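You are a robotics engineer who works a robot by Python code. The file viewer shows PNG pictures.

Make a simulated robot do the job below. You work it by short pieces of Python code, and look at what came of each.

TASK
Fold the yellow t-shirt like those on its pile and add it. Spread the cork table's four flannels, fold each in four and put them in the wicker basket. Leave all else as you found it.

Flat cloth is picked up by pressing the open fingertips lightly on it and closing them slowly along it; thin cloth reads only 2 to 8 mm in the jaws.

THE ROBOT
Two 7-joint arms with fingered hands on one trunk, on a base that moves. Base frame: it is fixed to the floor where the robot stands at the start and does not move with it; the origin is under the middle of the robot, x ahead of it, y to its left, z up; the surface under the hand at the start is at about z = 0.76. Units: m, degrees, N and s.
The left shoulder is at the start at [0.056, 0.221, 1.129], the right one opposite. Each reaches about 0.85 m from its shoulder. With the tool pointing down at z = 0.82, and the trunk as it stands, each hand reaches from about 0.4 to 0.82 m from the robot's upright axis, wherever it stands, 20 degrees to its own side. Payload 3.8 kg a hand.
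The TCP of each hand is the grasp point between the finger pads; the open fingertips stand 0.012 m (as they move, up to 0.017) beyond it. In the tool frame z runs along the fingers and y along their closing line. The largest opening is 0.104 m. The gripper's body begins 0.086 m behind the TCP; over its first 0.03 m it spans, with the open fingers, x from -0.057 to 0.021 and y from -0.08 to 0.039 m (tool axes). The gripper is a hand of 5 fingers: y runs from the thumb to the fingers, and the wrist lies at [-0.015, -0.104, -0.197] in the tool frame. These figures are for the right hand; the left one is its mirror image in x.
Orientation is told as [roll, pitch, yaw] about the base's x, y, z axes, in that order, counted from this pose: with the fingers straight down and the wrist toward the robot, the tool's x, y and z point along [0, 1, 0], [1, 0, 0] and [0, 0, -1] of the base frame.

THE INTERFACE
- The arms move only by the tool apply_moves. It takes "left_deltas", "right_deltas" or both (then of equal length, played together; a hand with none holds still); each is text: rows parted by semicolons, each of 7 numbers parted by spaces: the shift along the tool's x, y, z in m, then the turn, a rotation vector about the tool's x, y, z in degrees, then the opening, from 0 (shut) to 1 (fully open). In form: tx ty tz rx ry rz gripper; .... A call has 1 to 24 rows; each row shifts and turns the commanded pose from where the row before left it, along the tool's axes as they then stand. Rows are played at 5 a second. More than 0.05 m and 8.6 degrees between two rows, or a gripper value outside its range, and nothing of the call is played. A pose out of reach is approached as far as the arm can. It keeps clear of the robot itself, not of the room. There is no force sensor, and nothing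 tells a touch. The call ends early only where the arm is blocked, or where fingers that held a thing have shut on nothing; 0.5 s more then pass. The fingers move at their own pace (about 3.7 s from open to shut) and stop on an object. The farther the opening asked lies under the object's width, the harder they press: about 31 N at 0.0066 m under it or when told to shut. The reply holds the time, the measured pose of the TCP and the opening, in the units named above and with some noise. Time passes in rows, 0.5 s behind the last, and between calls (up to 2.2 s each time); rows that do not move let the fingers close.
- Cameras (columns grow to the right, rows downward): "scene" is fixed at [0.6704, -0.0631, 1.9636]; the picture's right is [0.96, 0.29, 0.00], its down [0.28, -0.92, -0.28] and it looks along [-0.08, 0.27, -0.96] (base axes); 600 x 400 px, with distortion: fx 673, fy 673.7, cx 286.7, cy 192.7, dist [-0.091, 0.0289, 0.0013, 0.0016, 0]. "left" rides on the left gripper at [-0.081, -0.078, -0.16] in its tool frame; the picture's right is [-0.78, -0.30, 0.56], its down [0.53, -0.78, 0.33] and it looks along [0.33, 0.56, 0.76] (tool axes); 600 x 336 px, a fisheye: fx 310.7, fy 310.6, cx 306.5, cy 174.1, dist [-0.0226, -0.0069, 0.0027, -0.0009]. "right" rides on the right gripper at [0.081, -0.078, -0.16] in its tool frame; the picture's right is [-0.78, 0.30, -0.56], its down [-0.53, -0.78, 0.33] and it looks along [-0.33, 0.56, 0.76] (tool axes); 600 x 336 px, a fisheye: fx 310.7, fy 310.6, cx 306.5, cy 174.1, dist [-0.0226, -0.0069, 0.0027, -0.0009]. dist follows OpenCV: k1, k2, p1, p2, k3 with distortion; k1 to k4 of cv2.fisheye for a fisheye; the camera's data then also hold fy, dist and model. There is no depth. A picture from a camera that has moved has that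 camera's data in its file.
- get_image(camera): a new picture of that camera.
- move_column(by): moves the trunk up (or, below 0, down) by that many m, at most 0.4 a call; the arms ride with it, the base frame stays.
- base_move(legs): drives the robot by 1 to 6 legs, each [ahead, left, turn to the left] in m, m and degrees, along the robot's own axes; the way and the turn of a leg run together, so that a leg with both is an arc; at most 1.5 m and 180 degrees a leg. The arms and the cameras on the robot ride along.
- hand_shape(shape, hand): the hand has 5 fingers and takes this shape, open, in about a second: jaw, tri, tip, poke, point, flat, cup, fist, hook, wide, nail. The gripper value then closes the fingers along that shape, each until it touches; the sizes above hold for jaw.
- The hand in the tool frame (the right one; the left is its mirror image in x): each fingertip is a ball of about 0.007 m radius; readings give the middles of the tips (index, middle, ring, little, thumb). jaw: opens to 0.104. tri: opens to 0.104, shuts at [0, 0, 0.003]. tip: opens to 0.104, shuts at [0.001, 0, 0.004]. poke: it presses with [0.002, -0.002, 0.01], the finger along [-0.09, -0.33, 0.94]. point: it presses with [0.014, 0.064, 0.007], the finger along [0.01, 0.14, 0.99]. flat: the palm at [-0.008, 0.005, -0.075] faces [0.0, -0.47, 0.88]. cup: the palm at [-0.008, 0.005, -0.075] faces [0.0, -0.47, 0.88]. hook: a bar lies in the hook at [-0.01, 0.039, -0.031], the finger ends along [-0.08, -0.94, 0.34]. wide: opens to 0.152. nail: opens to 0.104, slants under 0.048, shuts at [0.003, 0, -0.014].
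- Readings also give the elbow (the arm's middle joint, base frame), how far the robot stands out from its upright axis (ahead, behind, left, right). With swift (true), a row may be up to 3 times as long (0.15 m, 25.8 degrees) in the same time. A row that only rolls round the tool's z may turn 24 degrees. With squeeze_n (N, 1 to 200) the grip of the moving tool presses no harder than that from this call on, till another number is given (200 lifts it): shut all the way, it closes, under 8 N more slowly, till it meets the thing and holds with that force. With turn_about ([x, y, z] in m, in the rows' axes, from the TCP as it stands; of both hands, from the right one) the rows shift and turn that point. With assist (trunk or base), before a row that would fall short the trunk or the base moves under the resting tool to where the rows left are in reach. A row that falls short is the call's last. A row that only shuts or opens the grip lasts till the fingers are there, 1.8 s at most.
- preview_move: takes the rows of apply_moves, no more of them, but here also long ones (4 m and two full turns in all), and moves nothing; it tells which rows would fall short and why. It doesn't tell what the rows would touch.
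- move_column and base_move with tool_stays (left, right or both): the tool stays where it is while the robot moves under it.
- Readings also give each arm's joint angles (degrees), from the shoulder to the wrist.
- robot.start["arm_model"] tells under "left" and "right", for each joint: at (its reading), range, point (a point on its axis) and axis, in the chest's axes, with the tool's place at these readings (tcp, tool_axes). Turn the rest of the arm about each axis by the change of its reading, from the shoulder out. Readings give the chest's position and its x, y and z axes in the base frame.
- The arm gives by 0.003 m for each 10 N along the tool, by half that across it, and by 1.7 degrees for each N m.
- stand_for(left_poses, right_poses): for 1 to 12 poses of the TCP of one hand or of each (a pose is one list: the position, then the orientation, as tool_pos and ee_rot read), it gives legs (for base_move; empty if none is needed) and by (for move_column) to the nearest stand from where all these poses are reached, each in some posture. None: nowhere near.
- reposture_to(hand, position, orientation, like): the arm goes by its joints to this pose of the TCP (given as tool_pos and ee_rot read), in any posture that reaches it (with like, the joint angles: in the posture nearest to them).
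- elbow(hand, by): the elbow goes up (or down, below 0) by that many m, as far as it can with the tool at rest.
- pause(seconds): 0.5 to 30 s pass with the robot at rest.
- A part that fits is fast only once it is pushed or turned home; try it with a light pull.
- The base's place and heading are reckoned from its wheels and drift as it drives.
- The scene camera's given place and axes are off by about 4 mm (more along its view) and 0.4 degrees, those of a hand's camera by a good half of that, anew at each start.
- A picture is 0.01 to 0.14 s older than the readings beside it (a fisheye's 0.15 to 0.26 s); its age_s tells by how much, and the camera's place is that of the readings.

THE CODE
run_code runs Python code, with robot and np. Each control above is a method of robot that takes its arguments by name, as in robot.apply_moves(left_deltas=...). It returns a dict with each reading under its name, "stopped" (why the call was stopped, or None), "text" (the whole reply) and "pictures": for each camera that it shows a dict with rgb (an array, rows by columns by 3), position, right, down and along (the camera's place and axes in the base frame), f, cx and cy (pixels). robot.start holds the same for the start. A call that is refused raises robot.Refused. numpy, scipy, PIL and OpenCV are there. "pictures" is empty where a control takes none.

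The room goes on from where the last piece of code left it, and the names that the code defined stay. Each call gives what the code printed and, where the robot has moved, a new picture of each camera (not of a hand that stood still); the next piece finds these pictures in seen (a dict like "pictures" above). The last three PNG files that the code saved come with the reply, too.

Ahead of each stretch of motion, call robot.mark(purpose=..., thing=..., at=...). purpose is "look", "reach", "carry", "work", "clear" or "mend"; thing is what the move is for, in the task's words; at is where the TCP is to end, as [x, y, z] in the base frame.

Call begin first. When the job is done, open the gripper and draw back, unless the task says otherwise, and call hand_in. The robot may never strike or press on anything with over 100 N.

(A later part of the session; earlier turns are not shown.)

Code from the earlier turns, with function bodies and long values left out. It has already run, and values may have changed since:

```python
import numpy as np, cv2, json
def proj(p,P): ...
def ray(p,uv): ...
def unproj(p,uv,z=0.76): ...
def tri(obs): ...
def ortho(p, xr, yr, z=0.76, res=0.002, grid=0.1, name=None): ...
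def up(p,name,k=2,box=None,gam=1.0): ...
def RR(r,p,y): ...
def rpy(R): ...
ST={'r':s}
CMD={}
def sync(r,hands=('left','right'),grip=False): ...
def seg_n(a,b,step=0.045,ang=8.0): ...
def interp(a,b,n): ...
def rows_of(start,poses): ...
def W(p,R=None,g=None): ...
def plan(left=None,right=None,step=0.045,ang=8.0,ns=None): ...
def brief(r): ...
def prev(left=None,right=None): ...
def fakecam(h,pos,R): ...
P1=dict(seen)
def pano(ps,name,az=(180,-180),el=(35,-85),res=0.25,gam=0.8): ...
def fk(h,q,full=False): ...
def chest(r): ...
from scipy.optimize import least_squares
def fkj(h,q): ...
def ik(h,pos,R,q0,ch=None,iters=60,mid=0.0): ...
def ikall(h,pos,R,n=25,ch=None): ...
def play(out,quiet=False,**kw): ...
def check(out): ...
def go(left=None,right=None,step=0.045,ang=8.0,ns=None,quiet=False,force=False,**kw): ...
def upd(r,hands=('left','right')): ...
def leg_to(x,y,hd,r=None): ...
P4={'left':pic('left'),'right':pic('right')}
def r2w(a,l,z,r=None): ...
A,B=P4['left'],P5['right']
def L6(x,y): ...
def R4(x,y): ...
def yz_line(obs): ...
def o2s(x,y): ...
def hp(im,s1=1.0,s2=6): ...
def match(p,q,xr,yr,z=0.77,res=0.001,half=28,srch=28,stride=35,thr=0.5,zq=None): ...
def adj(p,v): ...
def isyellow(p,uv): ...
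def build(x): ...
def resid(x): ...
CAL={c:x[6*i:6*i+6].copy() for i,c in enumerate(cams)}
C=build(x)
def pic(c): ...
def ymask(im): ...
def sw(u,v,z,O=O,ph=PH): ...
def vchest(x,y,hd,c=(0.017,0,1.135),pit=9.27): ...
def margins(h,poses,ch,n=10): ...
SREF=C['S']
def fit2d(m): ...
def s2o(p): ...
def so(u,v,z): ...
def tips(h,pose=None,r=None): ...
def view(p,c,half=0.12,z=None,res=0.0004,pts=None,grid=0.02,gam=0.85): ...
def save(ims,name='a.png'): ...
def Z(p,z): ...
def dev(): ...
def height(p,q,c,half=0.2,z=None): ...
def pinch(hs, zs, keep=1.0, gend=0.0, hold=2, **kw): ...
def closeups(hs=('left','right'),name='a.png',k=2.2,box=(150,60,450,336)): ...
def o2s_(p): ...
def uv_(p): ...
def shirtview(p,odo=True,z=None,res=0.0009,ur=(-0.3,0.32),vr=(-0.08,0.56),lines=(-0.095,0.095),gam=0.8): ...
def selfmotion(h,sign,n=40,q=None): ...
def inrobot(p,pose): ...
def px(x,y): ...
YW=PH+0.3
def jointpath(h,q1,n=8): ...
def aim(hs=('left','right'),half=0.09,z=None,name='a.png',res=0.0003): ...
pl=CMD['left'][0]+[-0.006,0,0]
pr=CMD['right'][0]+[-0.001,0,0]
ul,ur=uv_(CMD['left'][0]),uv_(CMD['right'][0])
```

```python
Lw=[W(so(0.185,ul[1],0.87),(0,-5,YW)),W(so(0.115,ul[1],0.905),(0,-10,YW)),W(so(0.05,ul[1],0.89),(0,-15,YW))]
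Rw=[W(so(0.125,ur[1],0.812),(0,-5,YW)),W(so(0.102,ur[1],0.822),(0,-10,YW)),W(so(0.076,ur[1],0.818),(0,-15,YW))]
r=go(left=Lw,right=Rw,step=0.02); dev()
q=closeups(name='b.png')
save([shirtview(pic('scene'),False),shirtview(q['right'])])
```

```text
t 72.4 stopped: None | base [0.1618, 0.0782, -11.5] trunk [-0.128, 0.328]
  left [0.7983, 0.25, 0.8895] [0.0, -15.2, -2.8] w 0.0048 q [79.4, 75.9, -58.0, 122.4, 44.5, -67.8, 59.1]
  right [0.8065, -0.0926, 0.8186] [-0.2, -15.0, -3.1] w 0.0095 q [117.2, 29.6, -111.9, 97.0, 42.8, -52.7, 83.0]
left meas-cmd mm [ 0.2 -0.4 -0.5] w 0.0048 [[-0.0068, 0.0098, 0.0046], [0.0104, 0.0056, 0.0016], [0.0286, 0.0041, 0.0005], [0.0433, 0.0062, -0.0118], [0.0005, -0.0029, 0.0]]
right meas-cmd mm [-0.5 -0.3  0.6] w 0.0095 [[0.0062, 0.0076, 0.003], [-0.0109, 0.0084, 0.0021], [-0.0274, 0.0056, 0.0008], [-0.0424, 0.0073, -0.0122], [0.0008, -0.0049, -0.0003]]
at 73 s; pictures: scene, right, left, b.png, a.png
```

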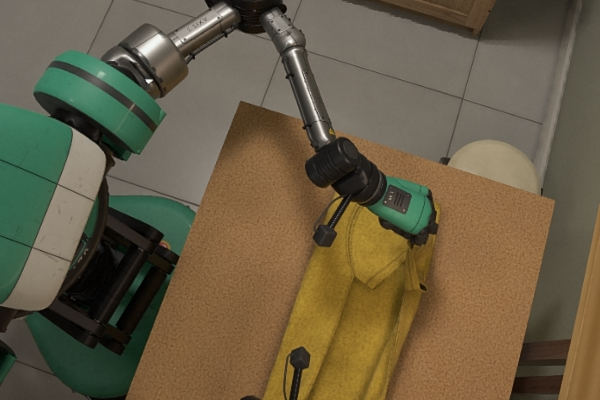

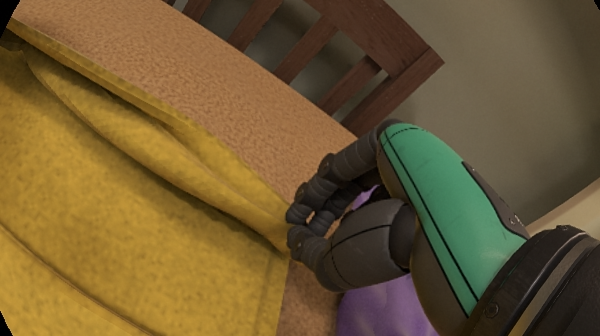

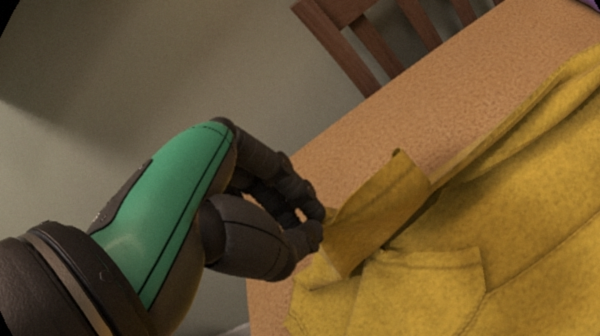

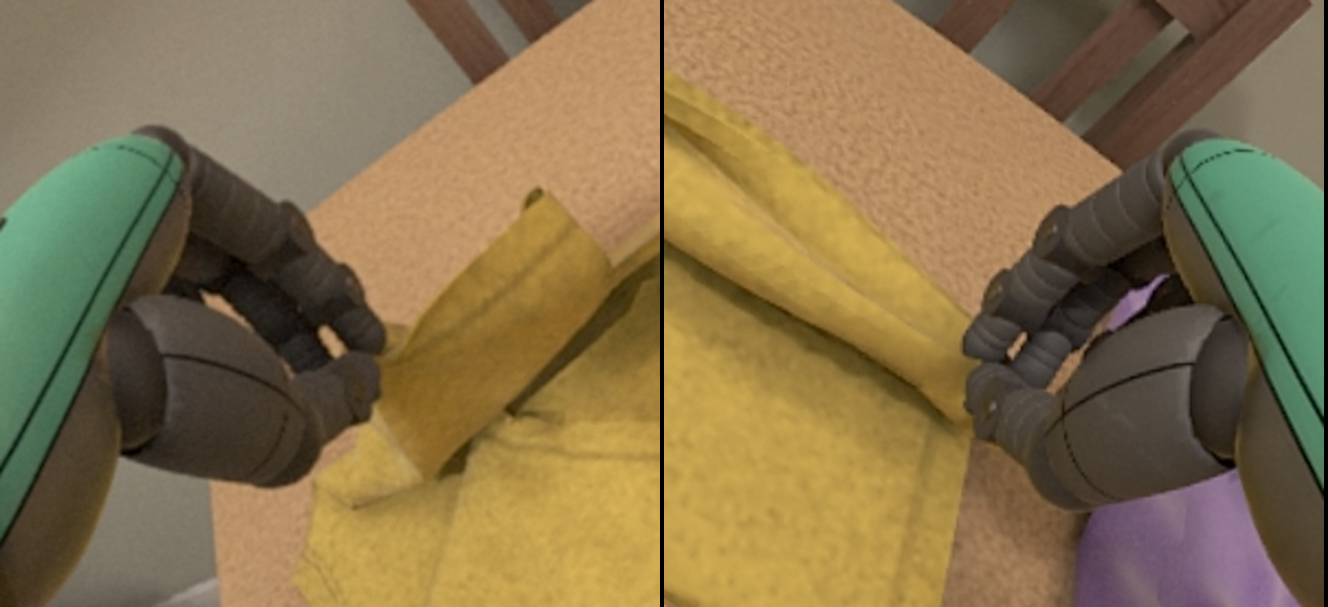

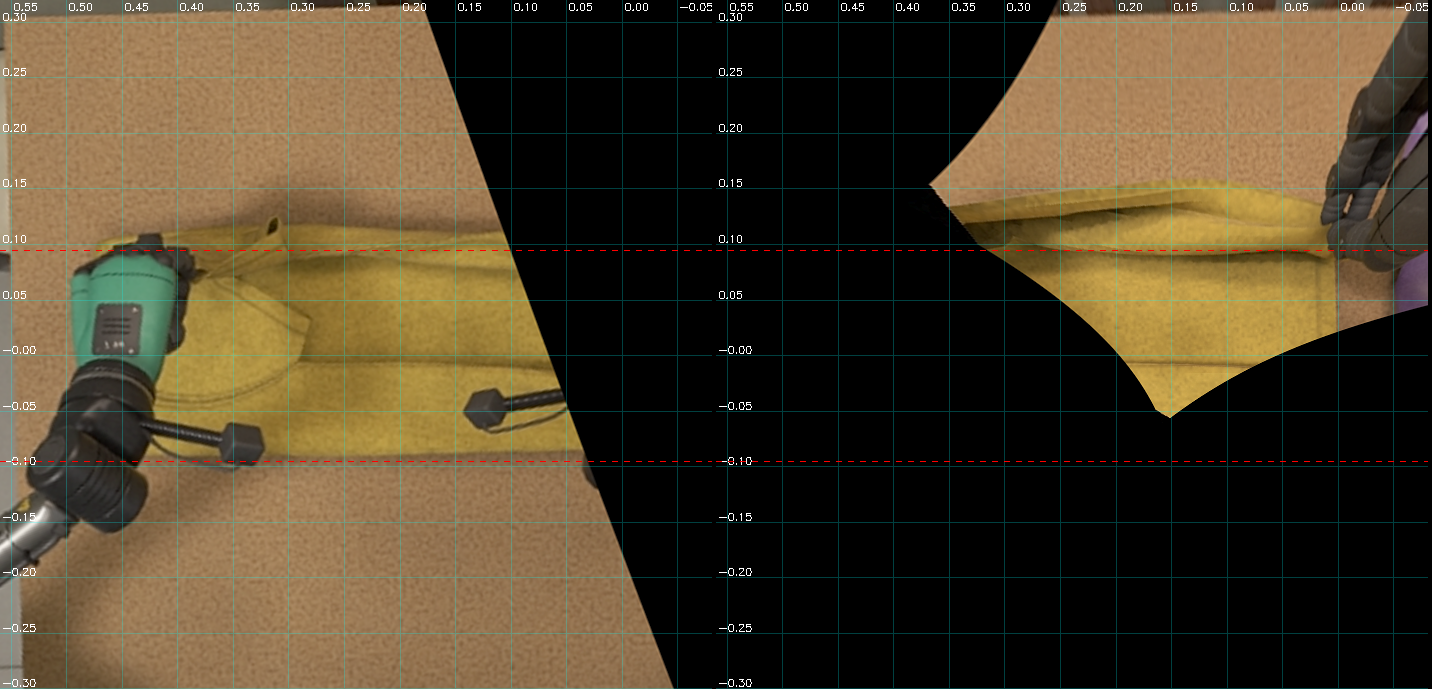

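```python
Lw=[W(so(0.01,ul[1],0.888),(0,-20,YW)),W(so(-0.035,ul[1],0.855),(0,-25,YW))]
Rw=[W(so(0.06,ur[1],0.821),(0,-20,YW)),W(so(0.042,ur[1],0.81),(0,-25,YW))]
r=go(left=Lw,right=Rw,step=0.02)
q=closeups(name='b.png')
save([shirtview(pic('scene'),False),shirtview(q['right'])])
```

```text
PREVIEW: ['left hand would fall short: row 6 (row 6: joint 4 at its end (1 is at the shoulder); short by 0.006 m and 0.0 degrees; the last pose is in reach with the trunk moved by 0.05 m; with assist the robot looks for a place from which the rows are in reach)']
Traceback (most recent call last):
  File "code57", line 4, in <module>
    r=go(left=Lw,right=Rw,step=0.02)
  File "code12", line 22, in go
    if not force and not check(out): raise RuntimeError('not in reach')
                                     ^^^^^^^^^^^^^^^^^^^^^^^^^^^^^^^^^^
RuntimeError: not in reach
at 73 s; pictures: scene
```

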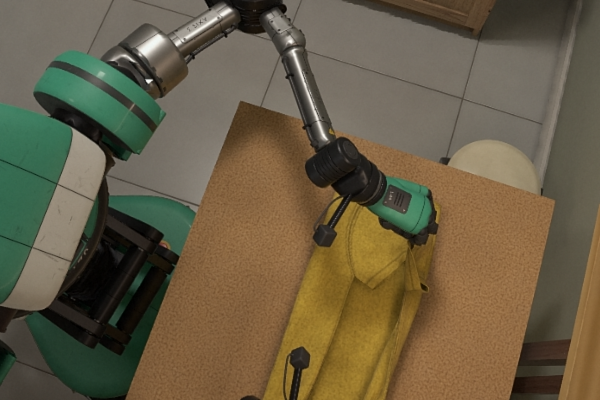

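```python
r=upd(robot.move_column(by=0.08,tool_stays='both'))
r=go(left=Lw,right=Rw,step=0.02)
q=closeups(name='b.png')
save([shirtview(pic('scene'),False),shirtview(q['right'])])
```

```text
t 75.1 stopped: None | base [0.1618, 0.0782, -11.5] trunk [-0.208, 0.248]
  left [0.7987, 0.2496, 0.889] [0.0, -15.1, -2.9] w 0.0048 q [68.5, 70.1, -68.1, 113.1, 32.0, -57.8, 65.2]
  right [0.806, -0.0926, 0.8172] [-0.2, -15.0, -3.1] w 0.0095 q [101.0, 22.2, -117.4, 82.4, 34.1, -43.5, 89.3]
t 77.0 stopped: None | base [0.1618, 0.0782, -11.5] trunk [-0.208, 0.248]
  left [0.7124, 0.2549, 0.8555] [-0.1, -25.3, -2.9] w 0.0048 q [54.3, 82.2, -72.1, 132.4, 0.6, -57.6, 91.4]
  right [0.7729, -0.0902, 0.8114] [0.3, -25.0, -2.9] w 0.0095 q [96.5, 28.7, -117.0, 95.1, 9.4, -51.7, 105.2]
at 77 s; pictures: scene, right, left, b.png, a.png
```

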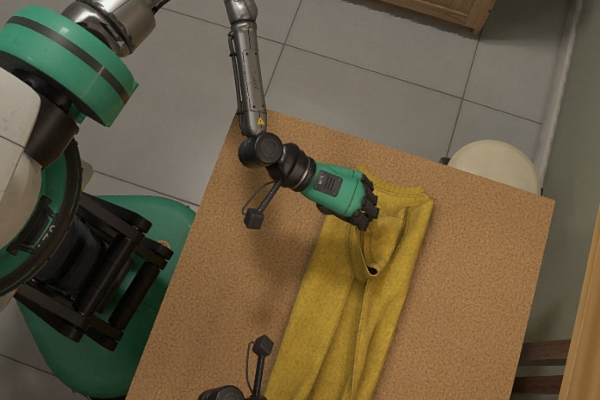

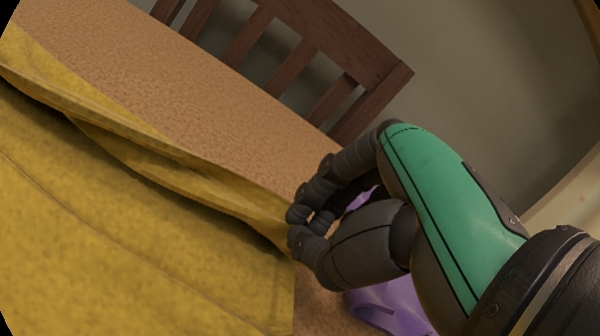

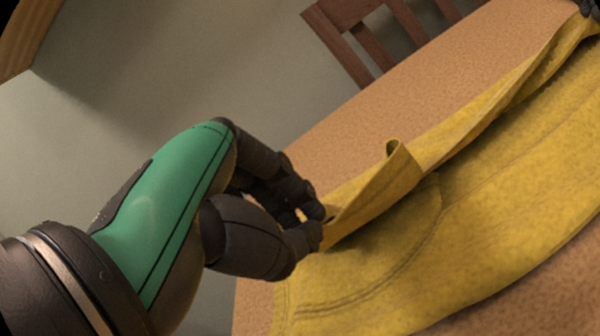

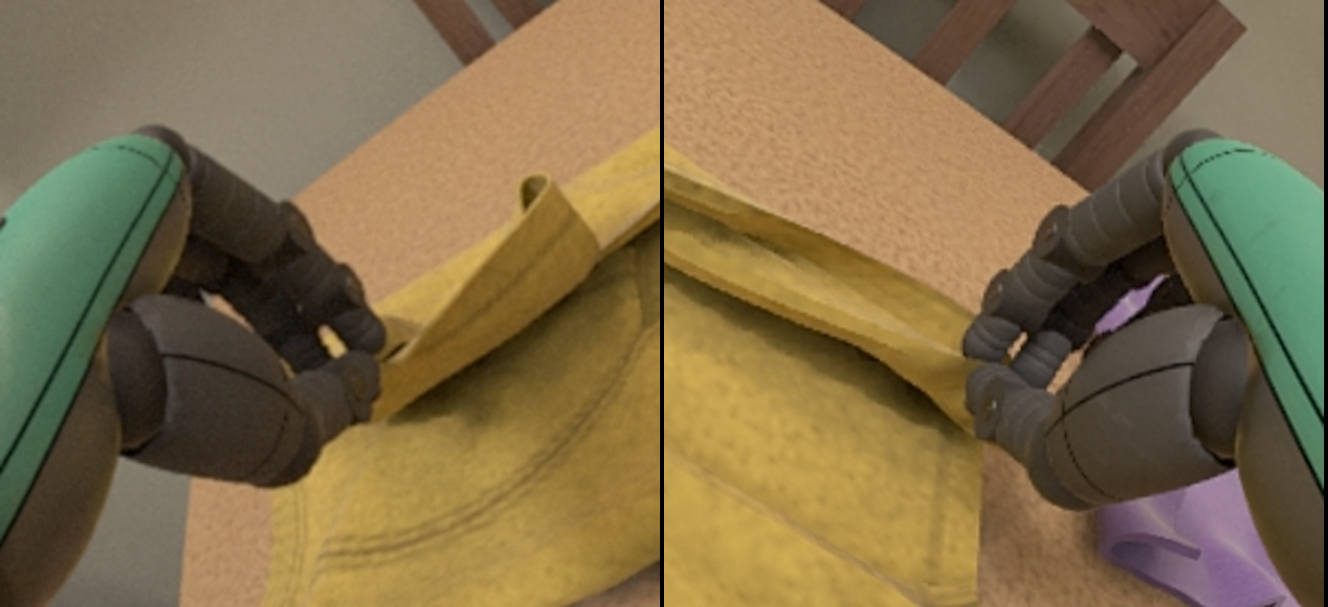

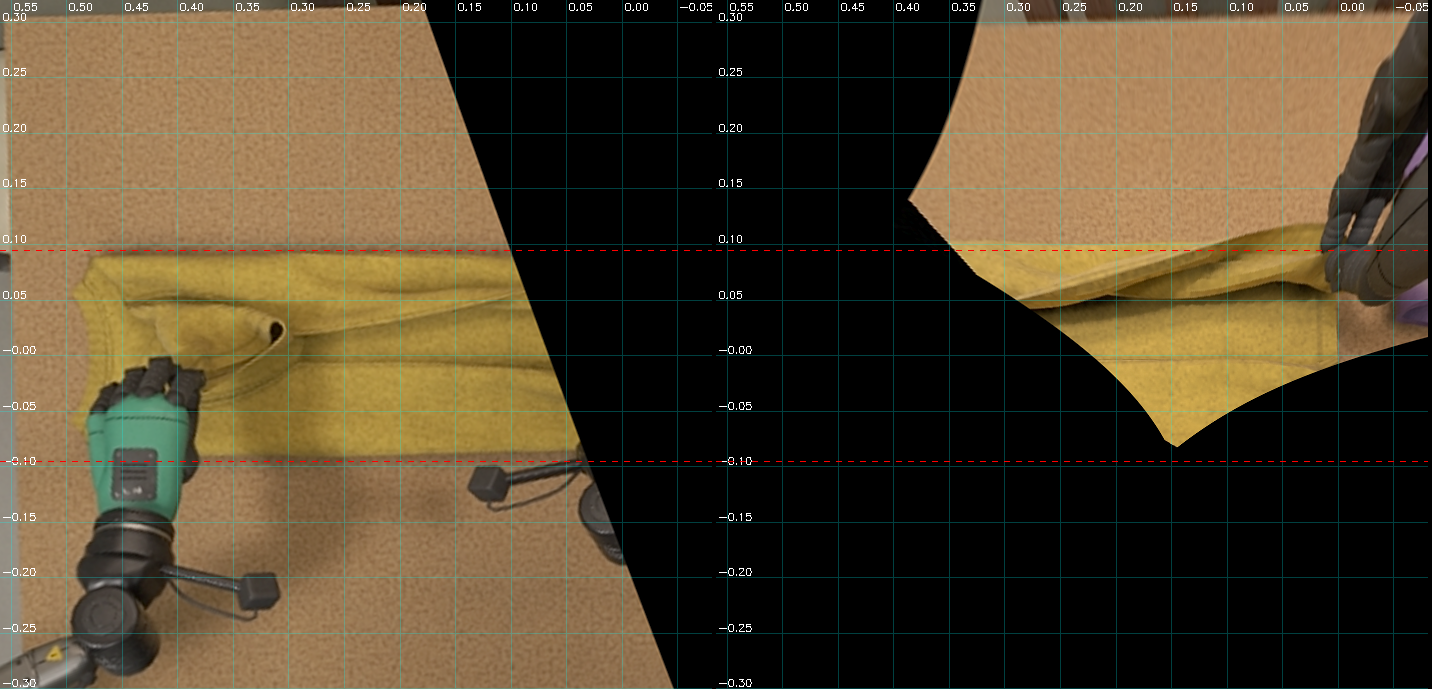

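```python
Lw=[W(so(-0.055,ul[1],0.803),(0,-25,YW)),W(so(-0.068,ul[1],0.806),(0,-16,YW),0.35)]
Rw=[W(so(0.033,ur[1],0.792),(0,-25,YW)),W(so(0.02,ur[1],0.796),(0,-16,YW),0.35)]
r=go(left=Lw,right=Rw,step=0.02,ns=[0,7])
q=closeups(name='b.png')
save([shirtview(pic('scene'),False),shirtview(q['right'],res=0.0005,ur=(-0.13,0.15),vr=(-0.04,0.3))])
```

```text
t 79.6 stopped: None | base [0.1618, 0.0782, -11.5] trunk [-0.208, 0.248]
  left [0.6793, 0.2567, 0.807] [0.0, -16.3, -2.9] w 0.0354 q [51.1, 81.6, -73.4, 132.0, 5.9, -57.6, 89.1]
  right [0.7506, -0.0891, 0.7971] [0.1, -15.9, -2.9] w 0.0371 q [99.1, 28.5, -118.1, 96.0, 23.0, -50.1, 98.0]
at 80 s; pictures: scene, right, left, b.png, a.png
```

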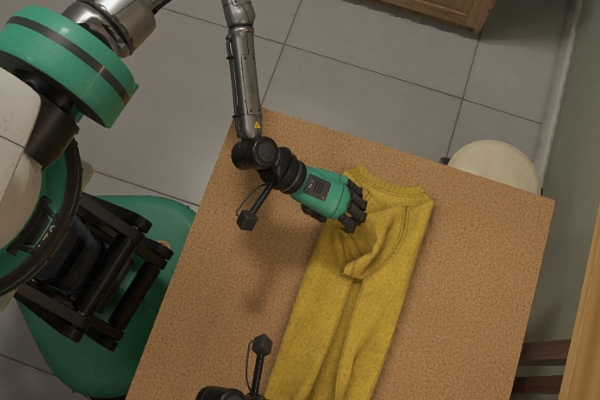

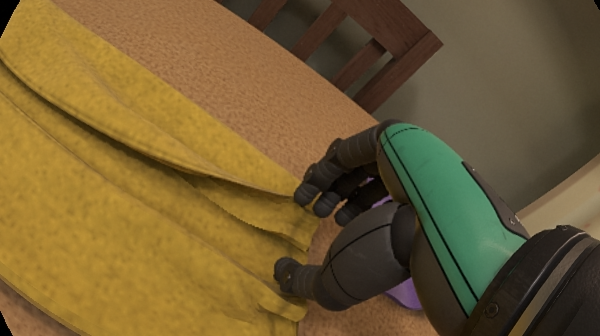

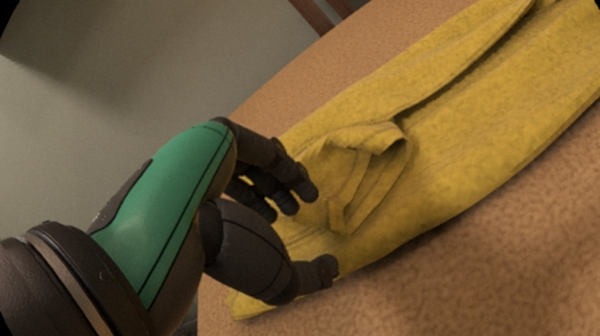

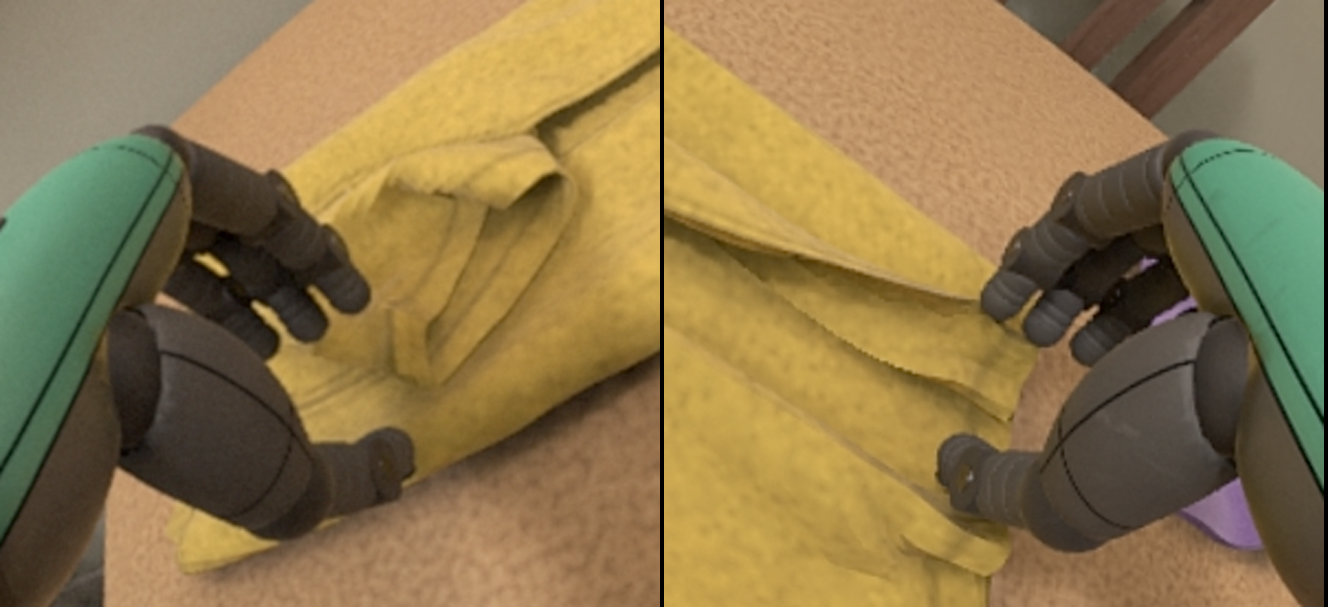

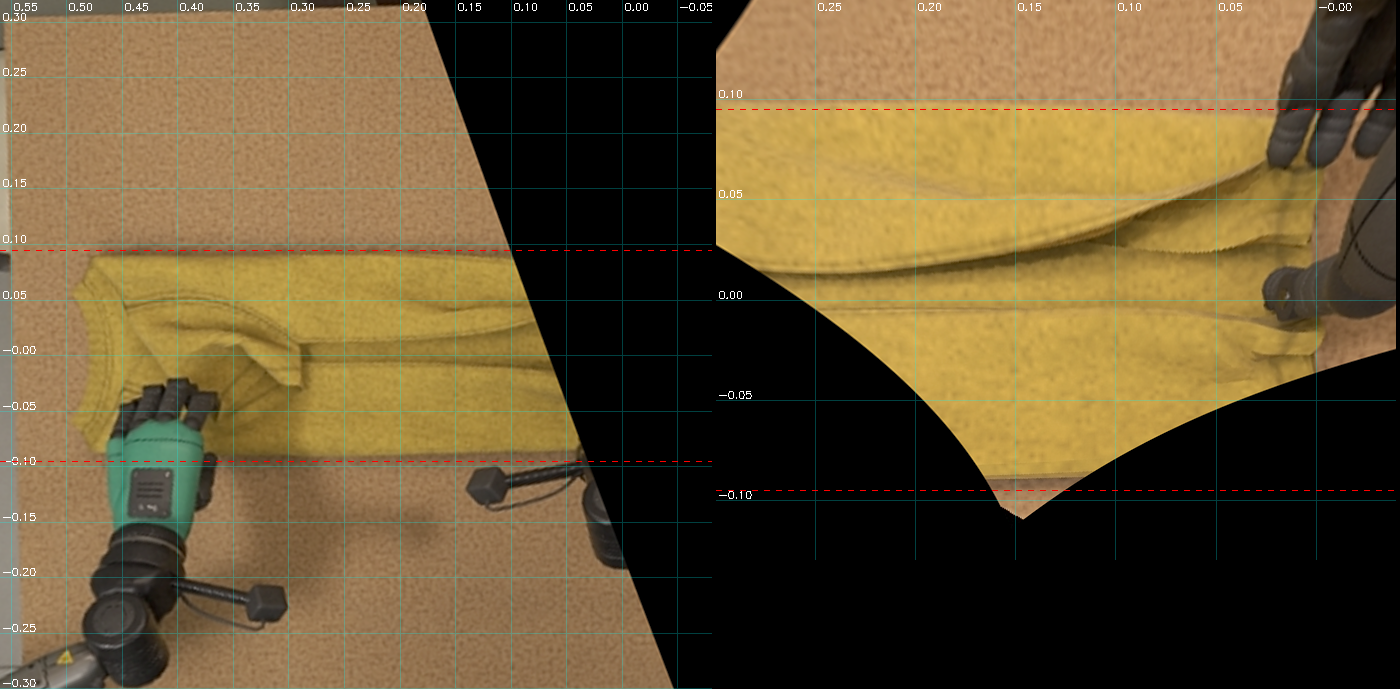

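```python
L1=adj(P1['left'],CAL['left']); L0c=C['L0']
print('sideboard foot',unproj(SREF,[[475,35],[380,2]],0.0).round(3))
print('wall foot',unproj(SREF,[[545,120],[568,20]],0.0).round(3))
for z in (0.3,0.35,0.4,0.45,0.5):
    print(z,'scene lid',unproj(SREF,[[448,165],[490,140],[540,188]],z)[:,:2].round(2).tolist(),'left lid',unproj(L1,[[553,235],[585,204],[575,260]],z)[:,:2].round(2).tolist())
Ac=adj(A,CAL['left']);Bc=adj(B,CAL['right']);Rc4=adj(P4['right'],CAL['right'])
def line3(obs,x0):
    def f(v):
        p=np.array([0,v[0],v[1]]); d=np.array([np.cos(v[2]),np.sin(v[2]),0]); r=[]
        for c,uvs in obs:
            n=np.cross(p-c['position'],d); n/=np.linalg.norm(n); r+=list(ray(c,uvs)@n*310)
        return r
    s_=least_squares(f,x0); return s_.x[:2].round(3),np.degrees(s_.x[2]).round(2),s_.fun.round(1)
save([(255*(cv2.resize(Rc4['rgb'][0:130,0:200],None,fx=6,fy=6,interpolation=cv2.INTER_CUBIC)/255.)**0.7).astype(np.uint8)],'a.png')
save([(255*(cv2.resize(Bc['rgb'][0:150,180:420],None,fx=5,fy=5,interpolation=cv2.INTER_CUBIC)/255.)**0.7).astype(np.uint8)],'b.png')
save([(255*(cv2.resize(Ac['rgb'][0:230,240:580],None,fx=4,fy=4,interpolation=cv2.INTER_CUBIC)/255.)**0.7).astype(np.uint8)],'c.png')
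```

```text
sideboard foot [[0.95  1.208 0.   ]
 [0.617 1.233 0.   ]]
wall foot [[1.231 0.977 0.   ]
 [1.242 1.364 0.   ]]
0.3 scene lid [[0.92, 0.61], [1.01, 0.72], [1.17, 0.62]] left lid [[1.04, 0.71], [1.21, 0.62], [0.95, 0.57]]
0.35 scene lid [[0.91, 0.59], [1.0, 0.69], [1.15, 0.6]] left lid [[1.01, 0.69], [1.17, 0.6], [0.93, 0.56]]
0.4 scene lid [[0.91, 0.57], [0.99, 0.67], [1.14, 0.58]] left lid [[0.97, 0.67], [1.13, 0.58], [0.9, 0.55]]
0.45 scene lid [[0.9, 0.55], [0.98, 0.65], [1.12, 0.56]] left lid [[0.94, 0.65], [1.09, 0.57], [0.87, 0.53]]
0.5 scene lid [[0.89, 0.53], [0.97, 0.62], [1.11, 0.54]] left lid [[0.91, 0.63], [1.05, 0.55], [0.84, 0.52]]
at 80 s; pictures: a.png, b.png, c.png
```

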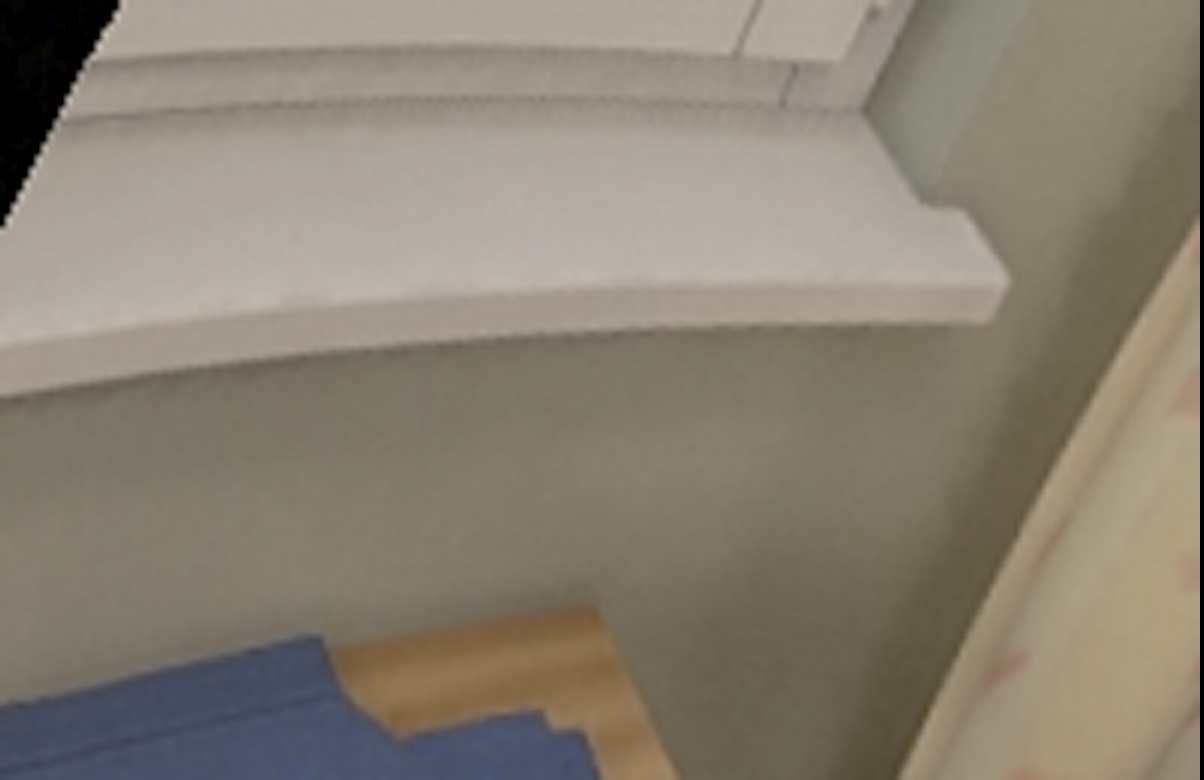

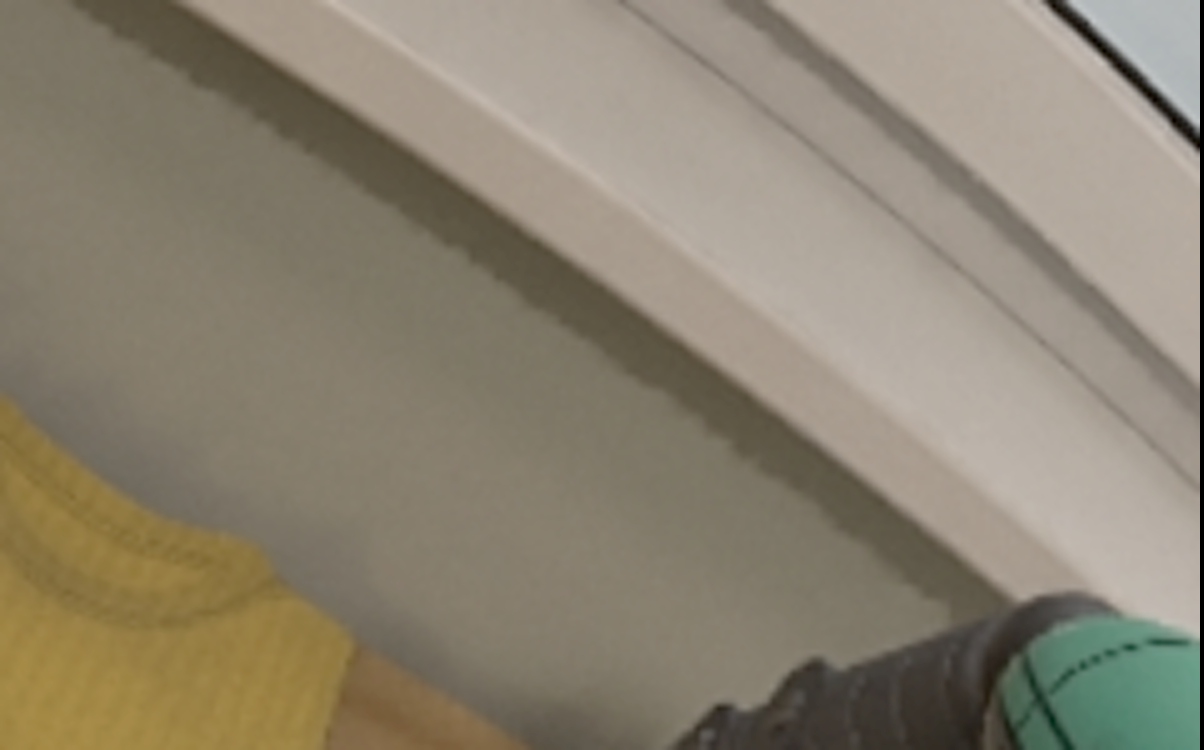

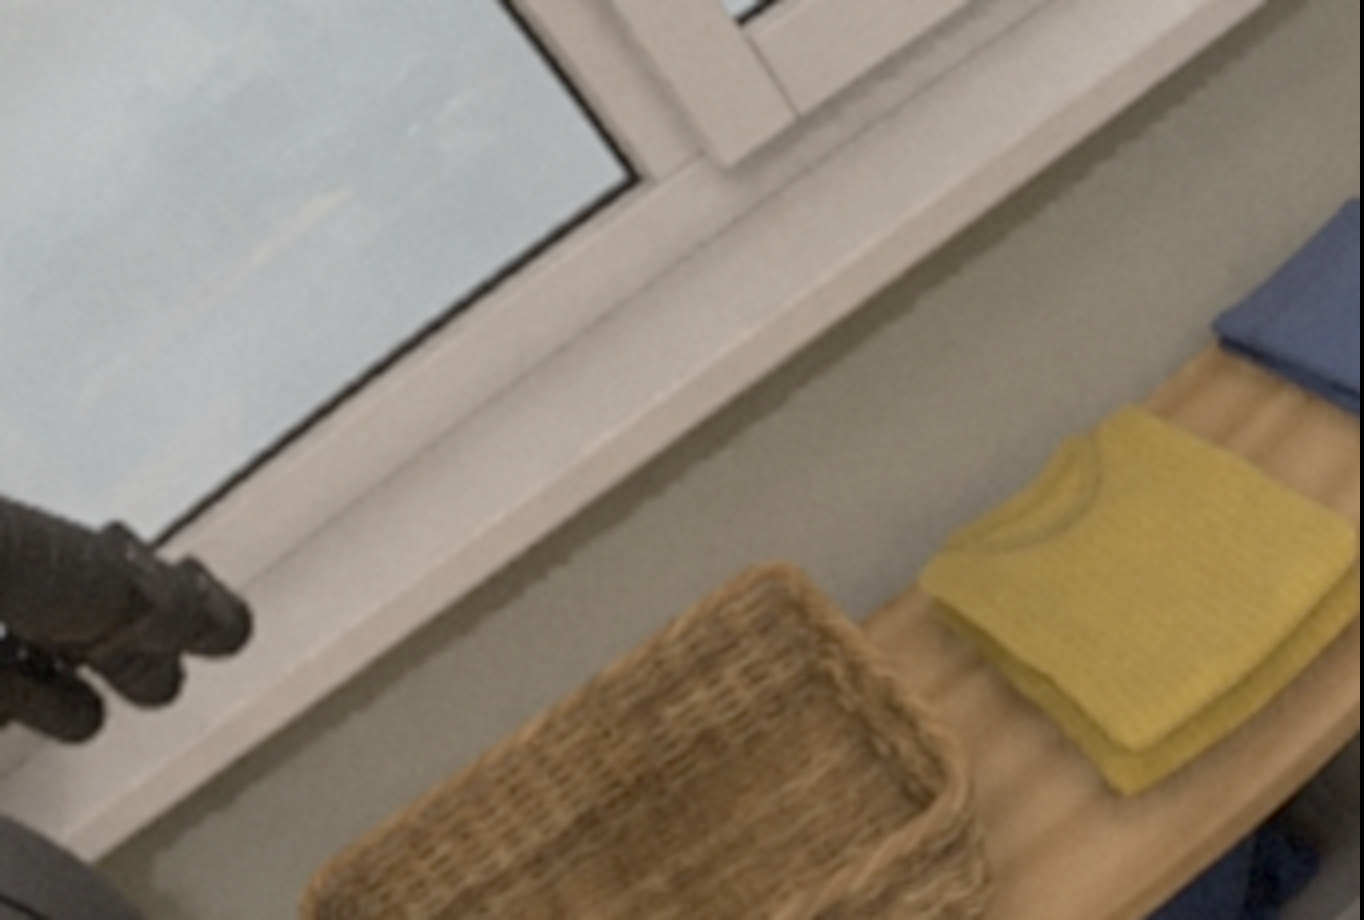

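```python
def cr(pts,x0,y0,k): return np.array(pts)/k+[x0,y0]-0.5+0.5/k
print('sill lower',line3([(Rc4,cr([[0,396],[400,347],[985,321]],0,0,6)),(Bc,cr([[178,0],[600,290],[1000,595]],180,0,5)),(Ac,cr([[100,858],[700,425],[1265,2]],240,0,4))],[-0.8,0.93,0]))
print('sill upper',line3([(Rc4,cr([[0,347],[400,300],[1005,283]],0,0,6)),(Bc,cr([[330,0],[700,262],[1080,585]],180,0,5)),(Ac,cr([[70,830],[700,375],[1200,5]],240,0,4))],[-0.8,0.95,0]))
A,B=Ac,Bc
for n,a,b in(('collarL',(280,583),(685,232)),('collarR',(505,405),(948,388)),('farL',(238,630),(625,218)),('farR',(555,370),(1003,432)),('nearL',(560,885),(385,600)),('nearR',(893,570),(868,845)),('botL',(553,950),(352,625)),('blue',(680,248),(1185,528)),('basket far rim',(25,605),(560,10))):
    X,e=tri([(A,L6(*a)),(B,R4(*b))]); print(n,X.round(3),e)
save([ortho(B,(-0.45,0.05),(-0.95,-0.5),z=0.766,res=0.0006,grid=0.05)])
```

```text
sill lower (array([-0.821,  0.929]), np.float64(-0.66), array([-0.1, -0.4,  0.6,  0.9, -0.9, -0.6,  0. ,  0.1,  0.9]))
sill upper (array([-0.821,  0.954]), np.float64(-1.08), array([-0.7, -0.3,  1.2,  1. ,  0.3, -2. ,  0.3, -0.4,  1.1]))
collarL [-0.12  -0.816  0.769] [array([-0.1,  0. ]), array([0.1, 0.1])]
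collarR [-0.255 -0.825  0.762] [array([-0.1,  0. ]), array([0.1, 0.2])]
farL [-0.093 -0.811  0.765] [array([0.4, 0.4]), array([ 0.4, -0.8])]
farR [-0.286 -0.824  0.759] [array([0.2, 0.3]), array([ 0.3, -0.4])]
nearL [-0.108 -0.605  0.76 ] [array([0.2, 0.2]), array([ 0.1, -0.5])]
nearR [-0.29  -0.616  0.752] [array([0.6, 0.3]), array([-0.1, -1.2])]
botL [-0.097 -0.602  0.739] [array([0.5, 0.3]), array([ 0.1, -0.9])]
blue [-0.388 -0.84   0.755] [array([0.2, 0.3]), array([ 0.4, -0.4])]
basket far rim [-0.024 -0.828  0.826] [array([-0.1, -0. ]), array([0.1, 0.1])]
at 80 s; pictures: a.png
```

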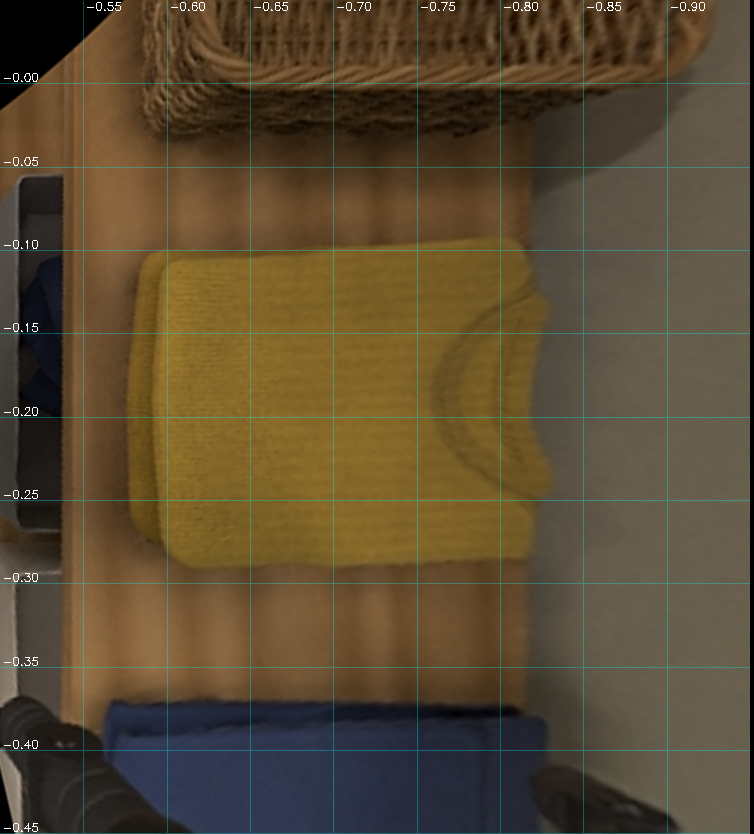

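```python
robot.mark(purpose="work",thing="yellow t-shirt",at=list(so(-0.06,0.35,0.80)))
Lw=[W(so(0.005,0.35,0.818),(0,4,YW)),W(so(0.003,0.35,0.797),(0,8,YW)),W(so(-0.068,0.35,0.796),(0,8,YW)),W(so(-0.05,0.40,0.86),(0,0,YW-25))]
Rw=[W(so(0.057,0.05,0.812),(0,4,YW)),W(so(0.055,0.05,0.790),(0,8,YW)),W(so(-0.012,0.05,0.789),(0,8,YW)),W(so(-0.05,0.05,0.86),(0,0,YW+12))]
r=go(left=Lw,right=Rw,step=0.025)
q=closeups(name='b.png')
save([shirtview(pic('scene'),False),shirtview(q['right'])])
```

```text
t 82.5 stopped: None | base [0.1617, 0.0782, -11.5] trunk [-0.208, 0.248]
  left [0.6996, 0.2886, 0.8613] [0.2, -0.2, -27.9] w 0.0357 q [65.8, 87.0, -68.0, 119.5, 68.8, -45.7, 23.1]
  right [0.6818, -0.0618, 0.8621] [0.1, -0.1, 9.1] w 0.0371 q [113.5, 32.7, -117.5, 106.7, 58.8, -48.2, 69.8]
at 82 s; pictures: scene, right, left, b.png, a.png
```

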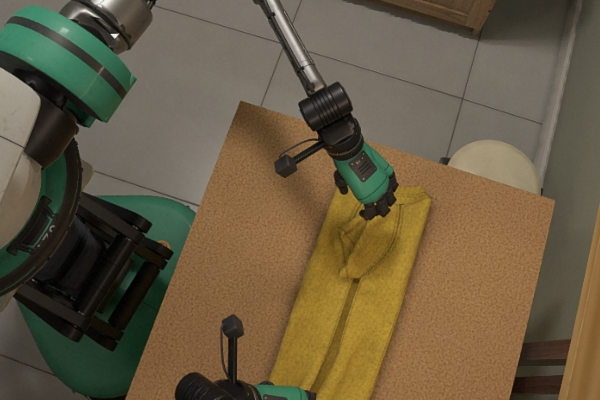

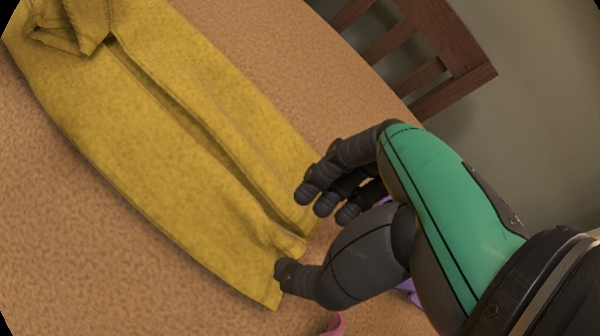

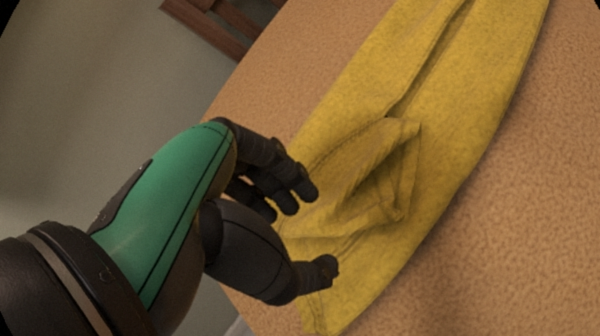

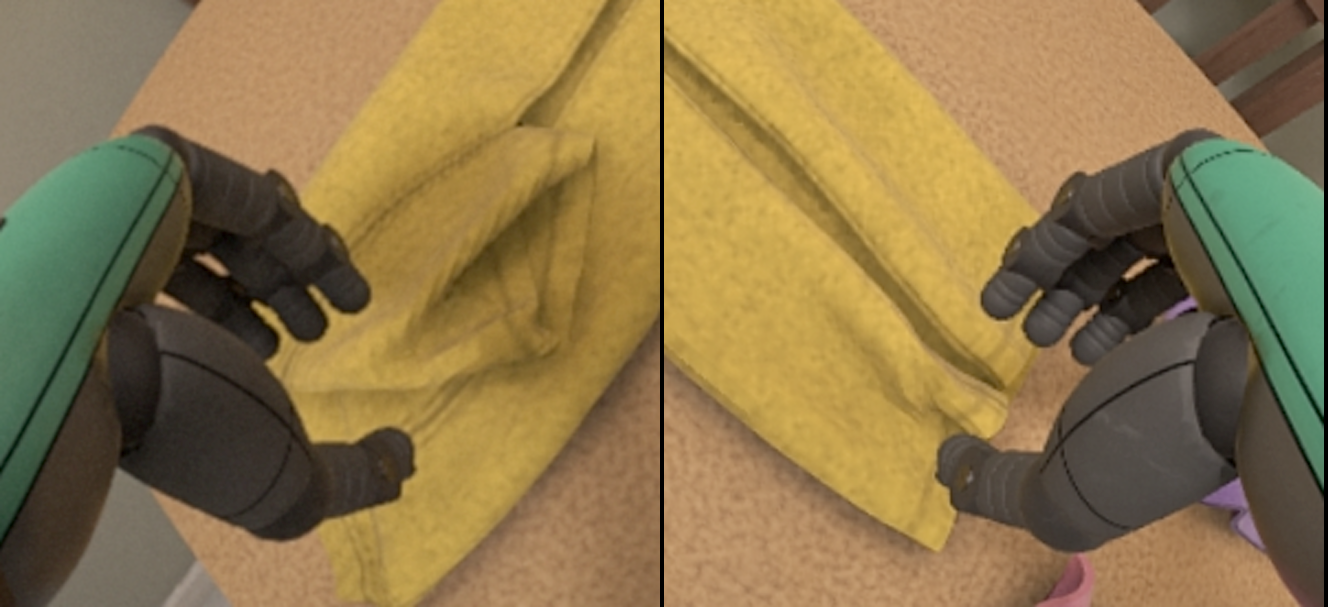

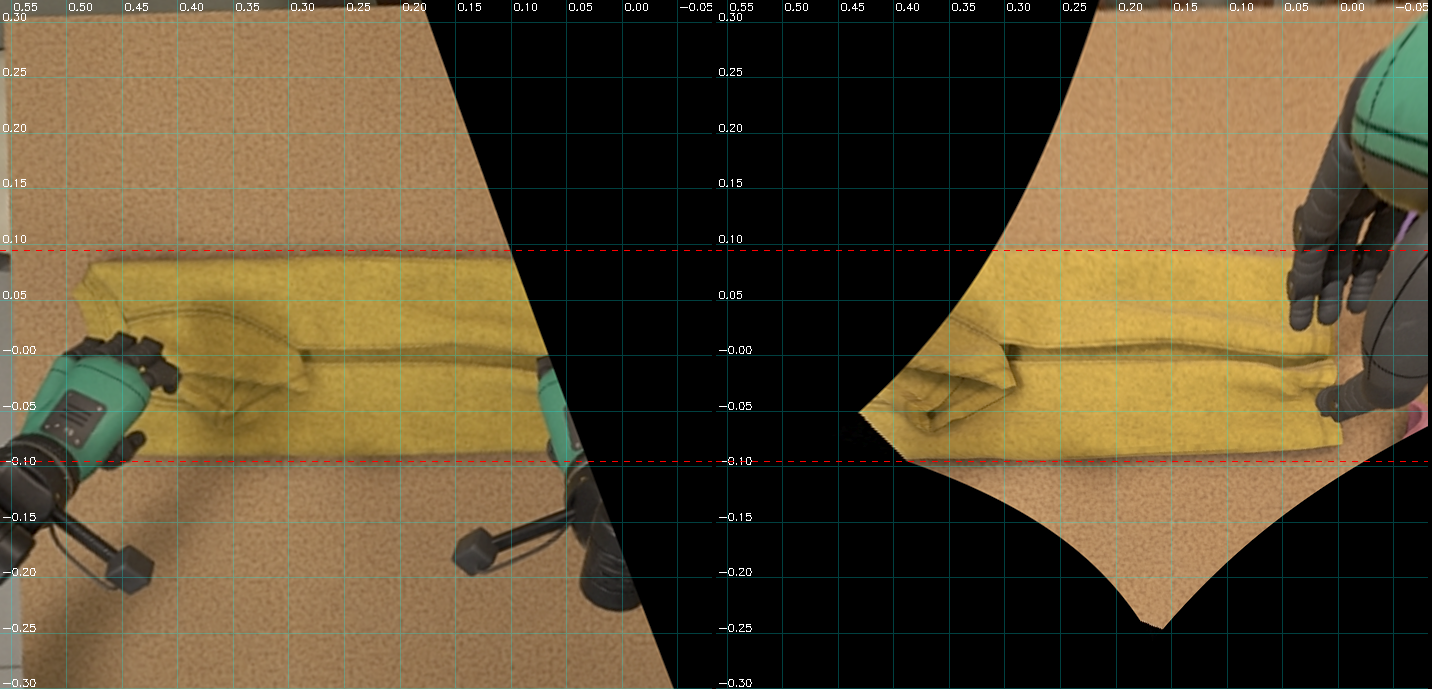

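```python
def sim(h,wps,q=None,ch=None,start=None,pr=True):
    q=np.array(ST['r'][h+'_joint angles'] if q is None else q,float); cur=start or CMD[h]; 
    for b in wps:
        tg=[b[j] if b[j] is not None else cur[j] for j in range(3)]; worst=0;mm=99
        for p,R,g in interp(cur,tg,seg_n(cur,tg)):
            q,e,m=ik(h,p,R,q,ch); worst=max(worst,e); mm=min(mm,m)
        cur=tg
        if pr: print('  ',h,np.round(tg[0],3),rpy(tg[1]).round(),q.round().astype(int),'err %.3f marg %d'%(worst,mm))
    return q,cur
Lw=[W(so(0,0.465,0.81),(0,-1.5,YW-75)),W(so(0,0.465,0.776)),W(so(0,0.58,0.785)),W(so(0,0.56,0.88)),W(so(0.07,0.14,0.85),(0,0,YW-60)),W(so(0.07,0.14,0.776))]
sim('left',Lw); prev(left=Lw)
for o in selfmotion('left',-1,14)[::2]: print(o)
```

```text
left [0.753 0.35  0.81 ] [  0.  -1. -78.] [ 66  70 -66  75 119 -65 -75] err 0.000 marg 29
   left [0.753 0.35  0.776] [  0.  -1. -78.] [ 63  67 -67  71 120 -63 -78] err 0.000 marg 44
   left [0.759 0.465 0.785] [  0.  -1. -78.] [ 65  66 -64  49 123 -77 -95] err 0.000 marg 38
   left [0.758 0.445 0.88 ] [  0.  -1. -78.] [ 73  73 -63  62 120 -81 -82] err 0.000 marg 33
   left [0.807 0.022 0.85 ] [  0.   0. -63.] [ 83  31 -77  71  85 -53 -17] err 0.000 marg 39
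   left [0.807 0.022 0.776] [  0.   0. -63.] [ 76  28 -78  64  85 -47 -22] err 0.000 marg 51
every row is in reach
left fingertips at the last pose, as now bent (base frame): [[0.813, -0.002, 0.773], [0.828, 0.005, 0.773], [0.843, 0.012, 0.777], [0.857, 0.018, 0.79], [0.795, 0.046, 0.774]]
([60, 87, -62, 120, 69, -46, 23], [0.36, 0.56, 1.11], 24)
([49, 86, -51, 120, 68, -47, 23], [0.36, 0.56, 1.11], 24)
([38, 86, -39, 120, 68, -48, 22], [0.36, 0.56, 1.1], 24)
([27, 84, -28, 120, 68, -49, 21], [0.36, 0.56, 1.1], 24)
([17, 81, -16, 120, 66, -52, 20], [0.36, 0.55, 1.08], 24)
([11, 74, -7, 120, 64, -58, 16], [0.35, 0.55, 1.05], 24)
([9, 64, 0, 120, 60, -66, 12], [0.34, 0.53, 1.0], 24)
at 82 s; pictures: scene
```

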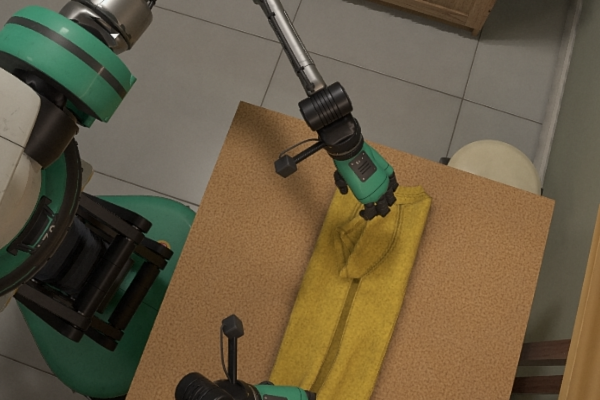

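```python
robot.mark(purpose="reach",thing="yellow t-shirt",at=list(so(0,0.463,0.776)))
r=go(left=[W(so(0,0.463,0.83),(0,-1.5,YW-80),0.33),W(so(0,0.463,0.80))],step=0.03)
q=aim(('left',))
```

```text
t 84.5 stopped: None | base [0.1618, 0.0782, -11.5] trunk [-0.208, 0.248]
  left [0.7527, 0.3494, 0.8008] [0.1, -1.5, -82.8] w 0.0343 q [65.4, 67.0, -65.6, 71.0, 119.0, -68.5, -80.2]
  right [0.6821, -0.0619, 0.8609] [0.1, 0.1, 9.1] w 0.0371 q [113.4, 32.6, -117.5, 106.6, 58.9, -48.2, 69.7]
at 85 s; pictures: scene, left, a.png
```

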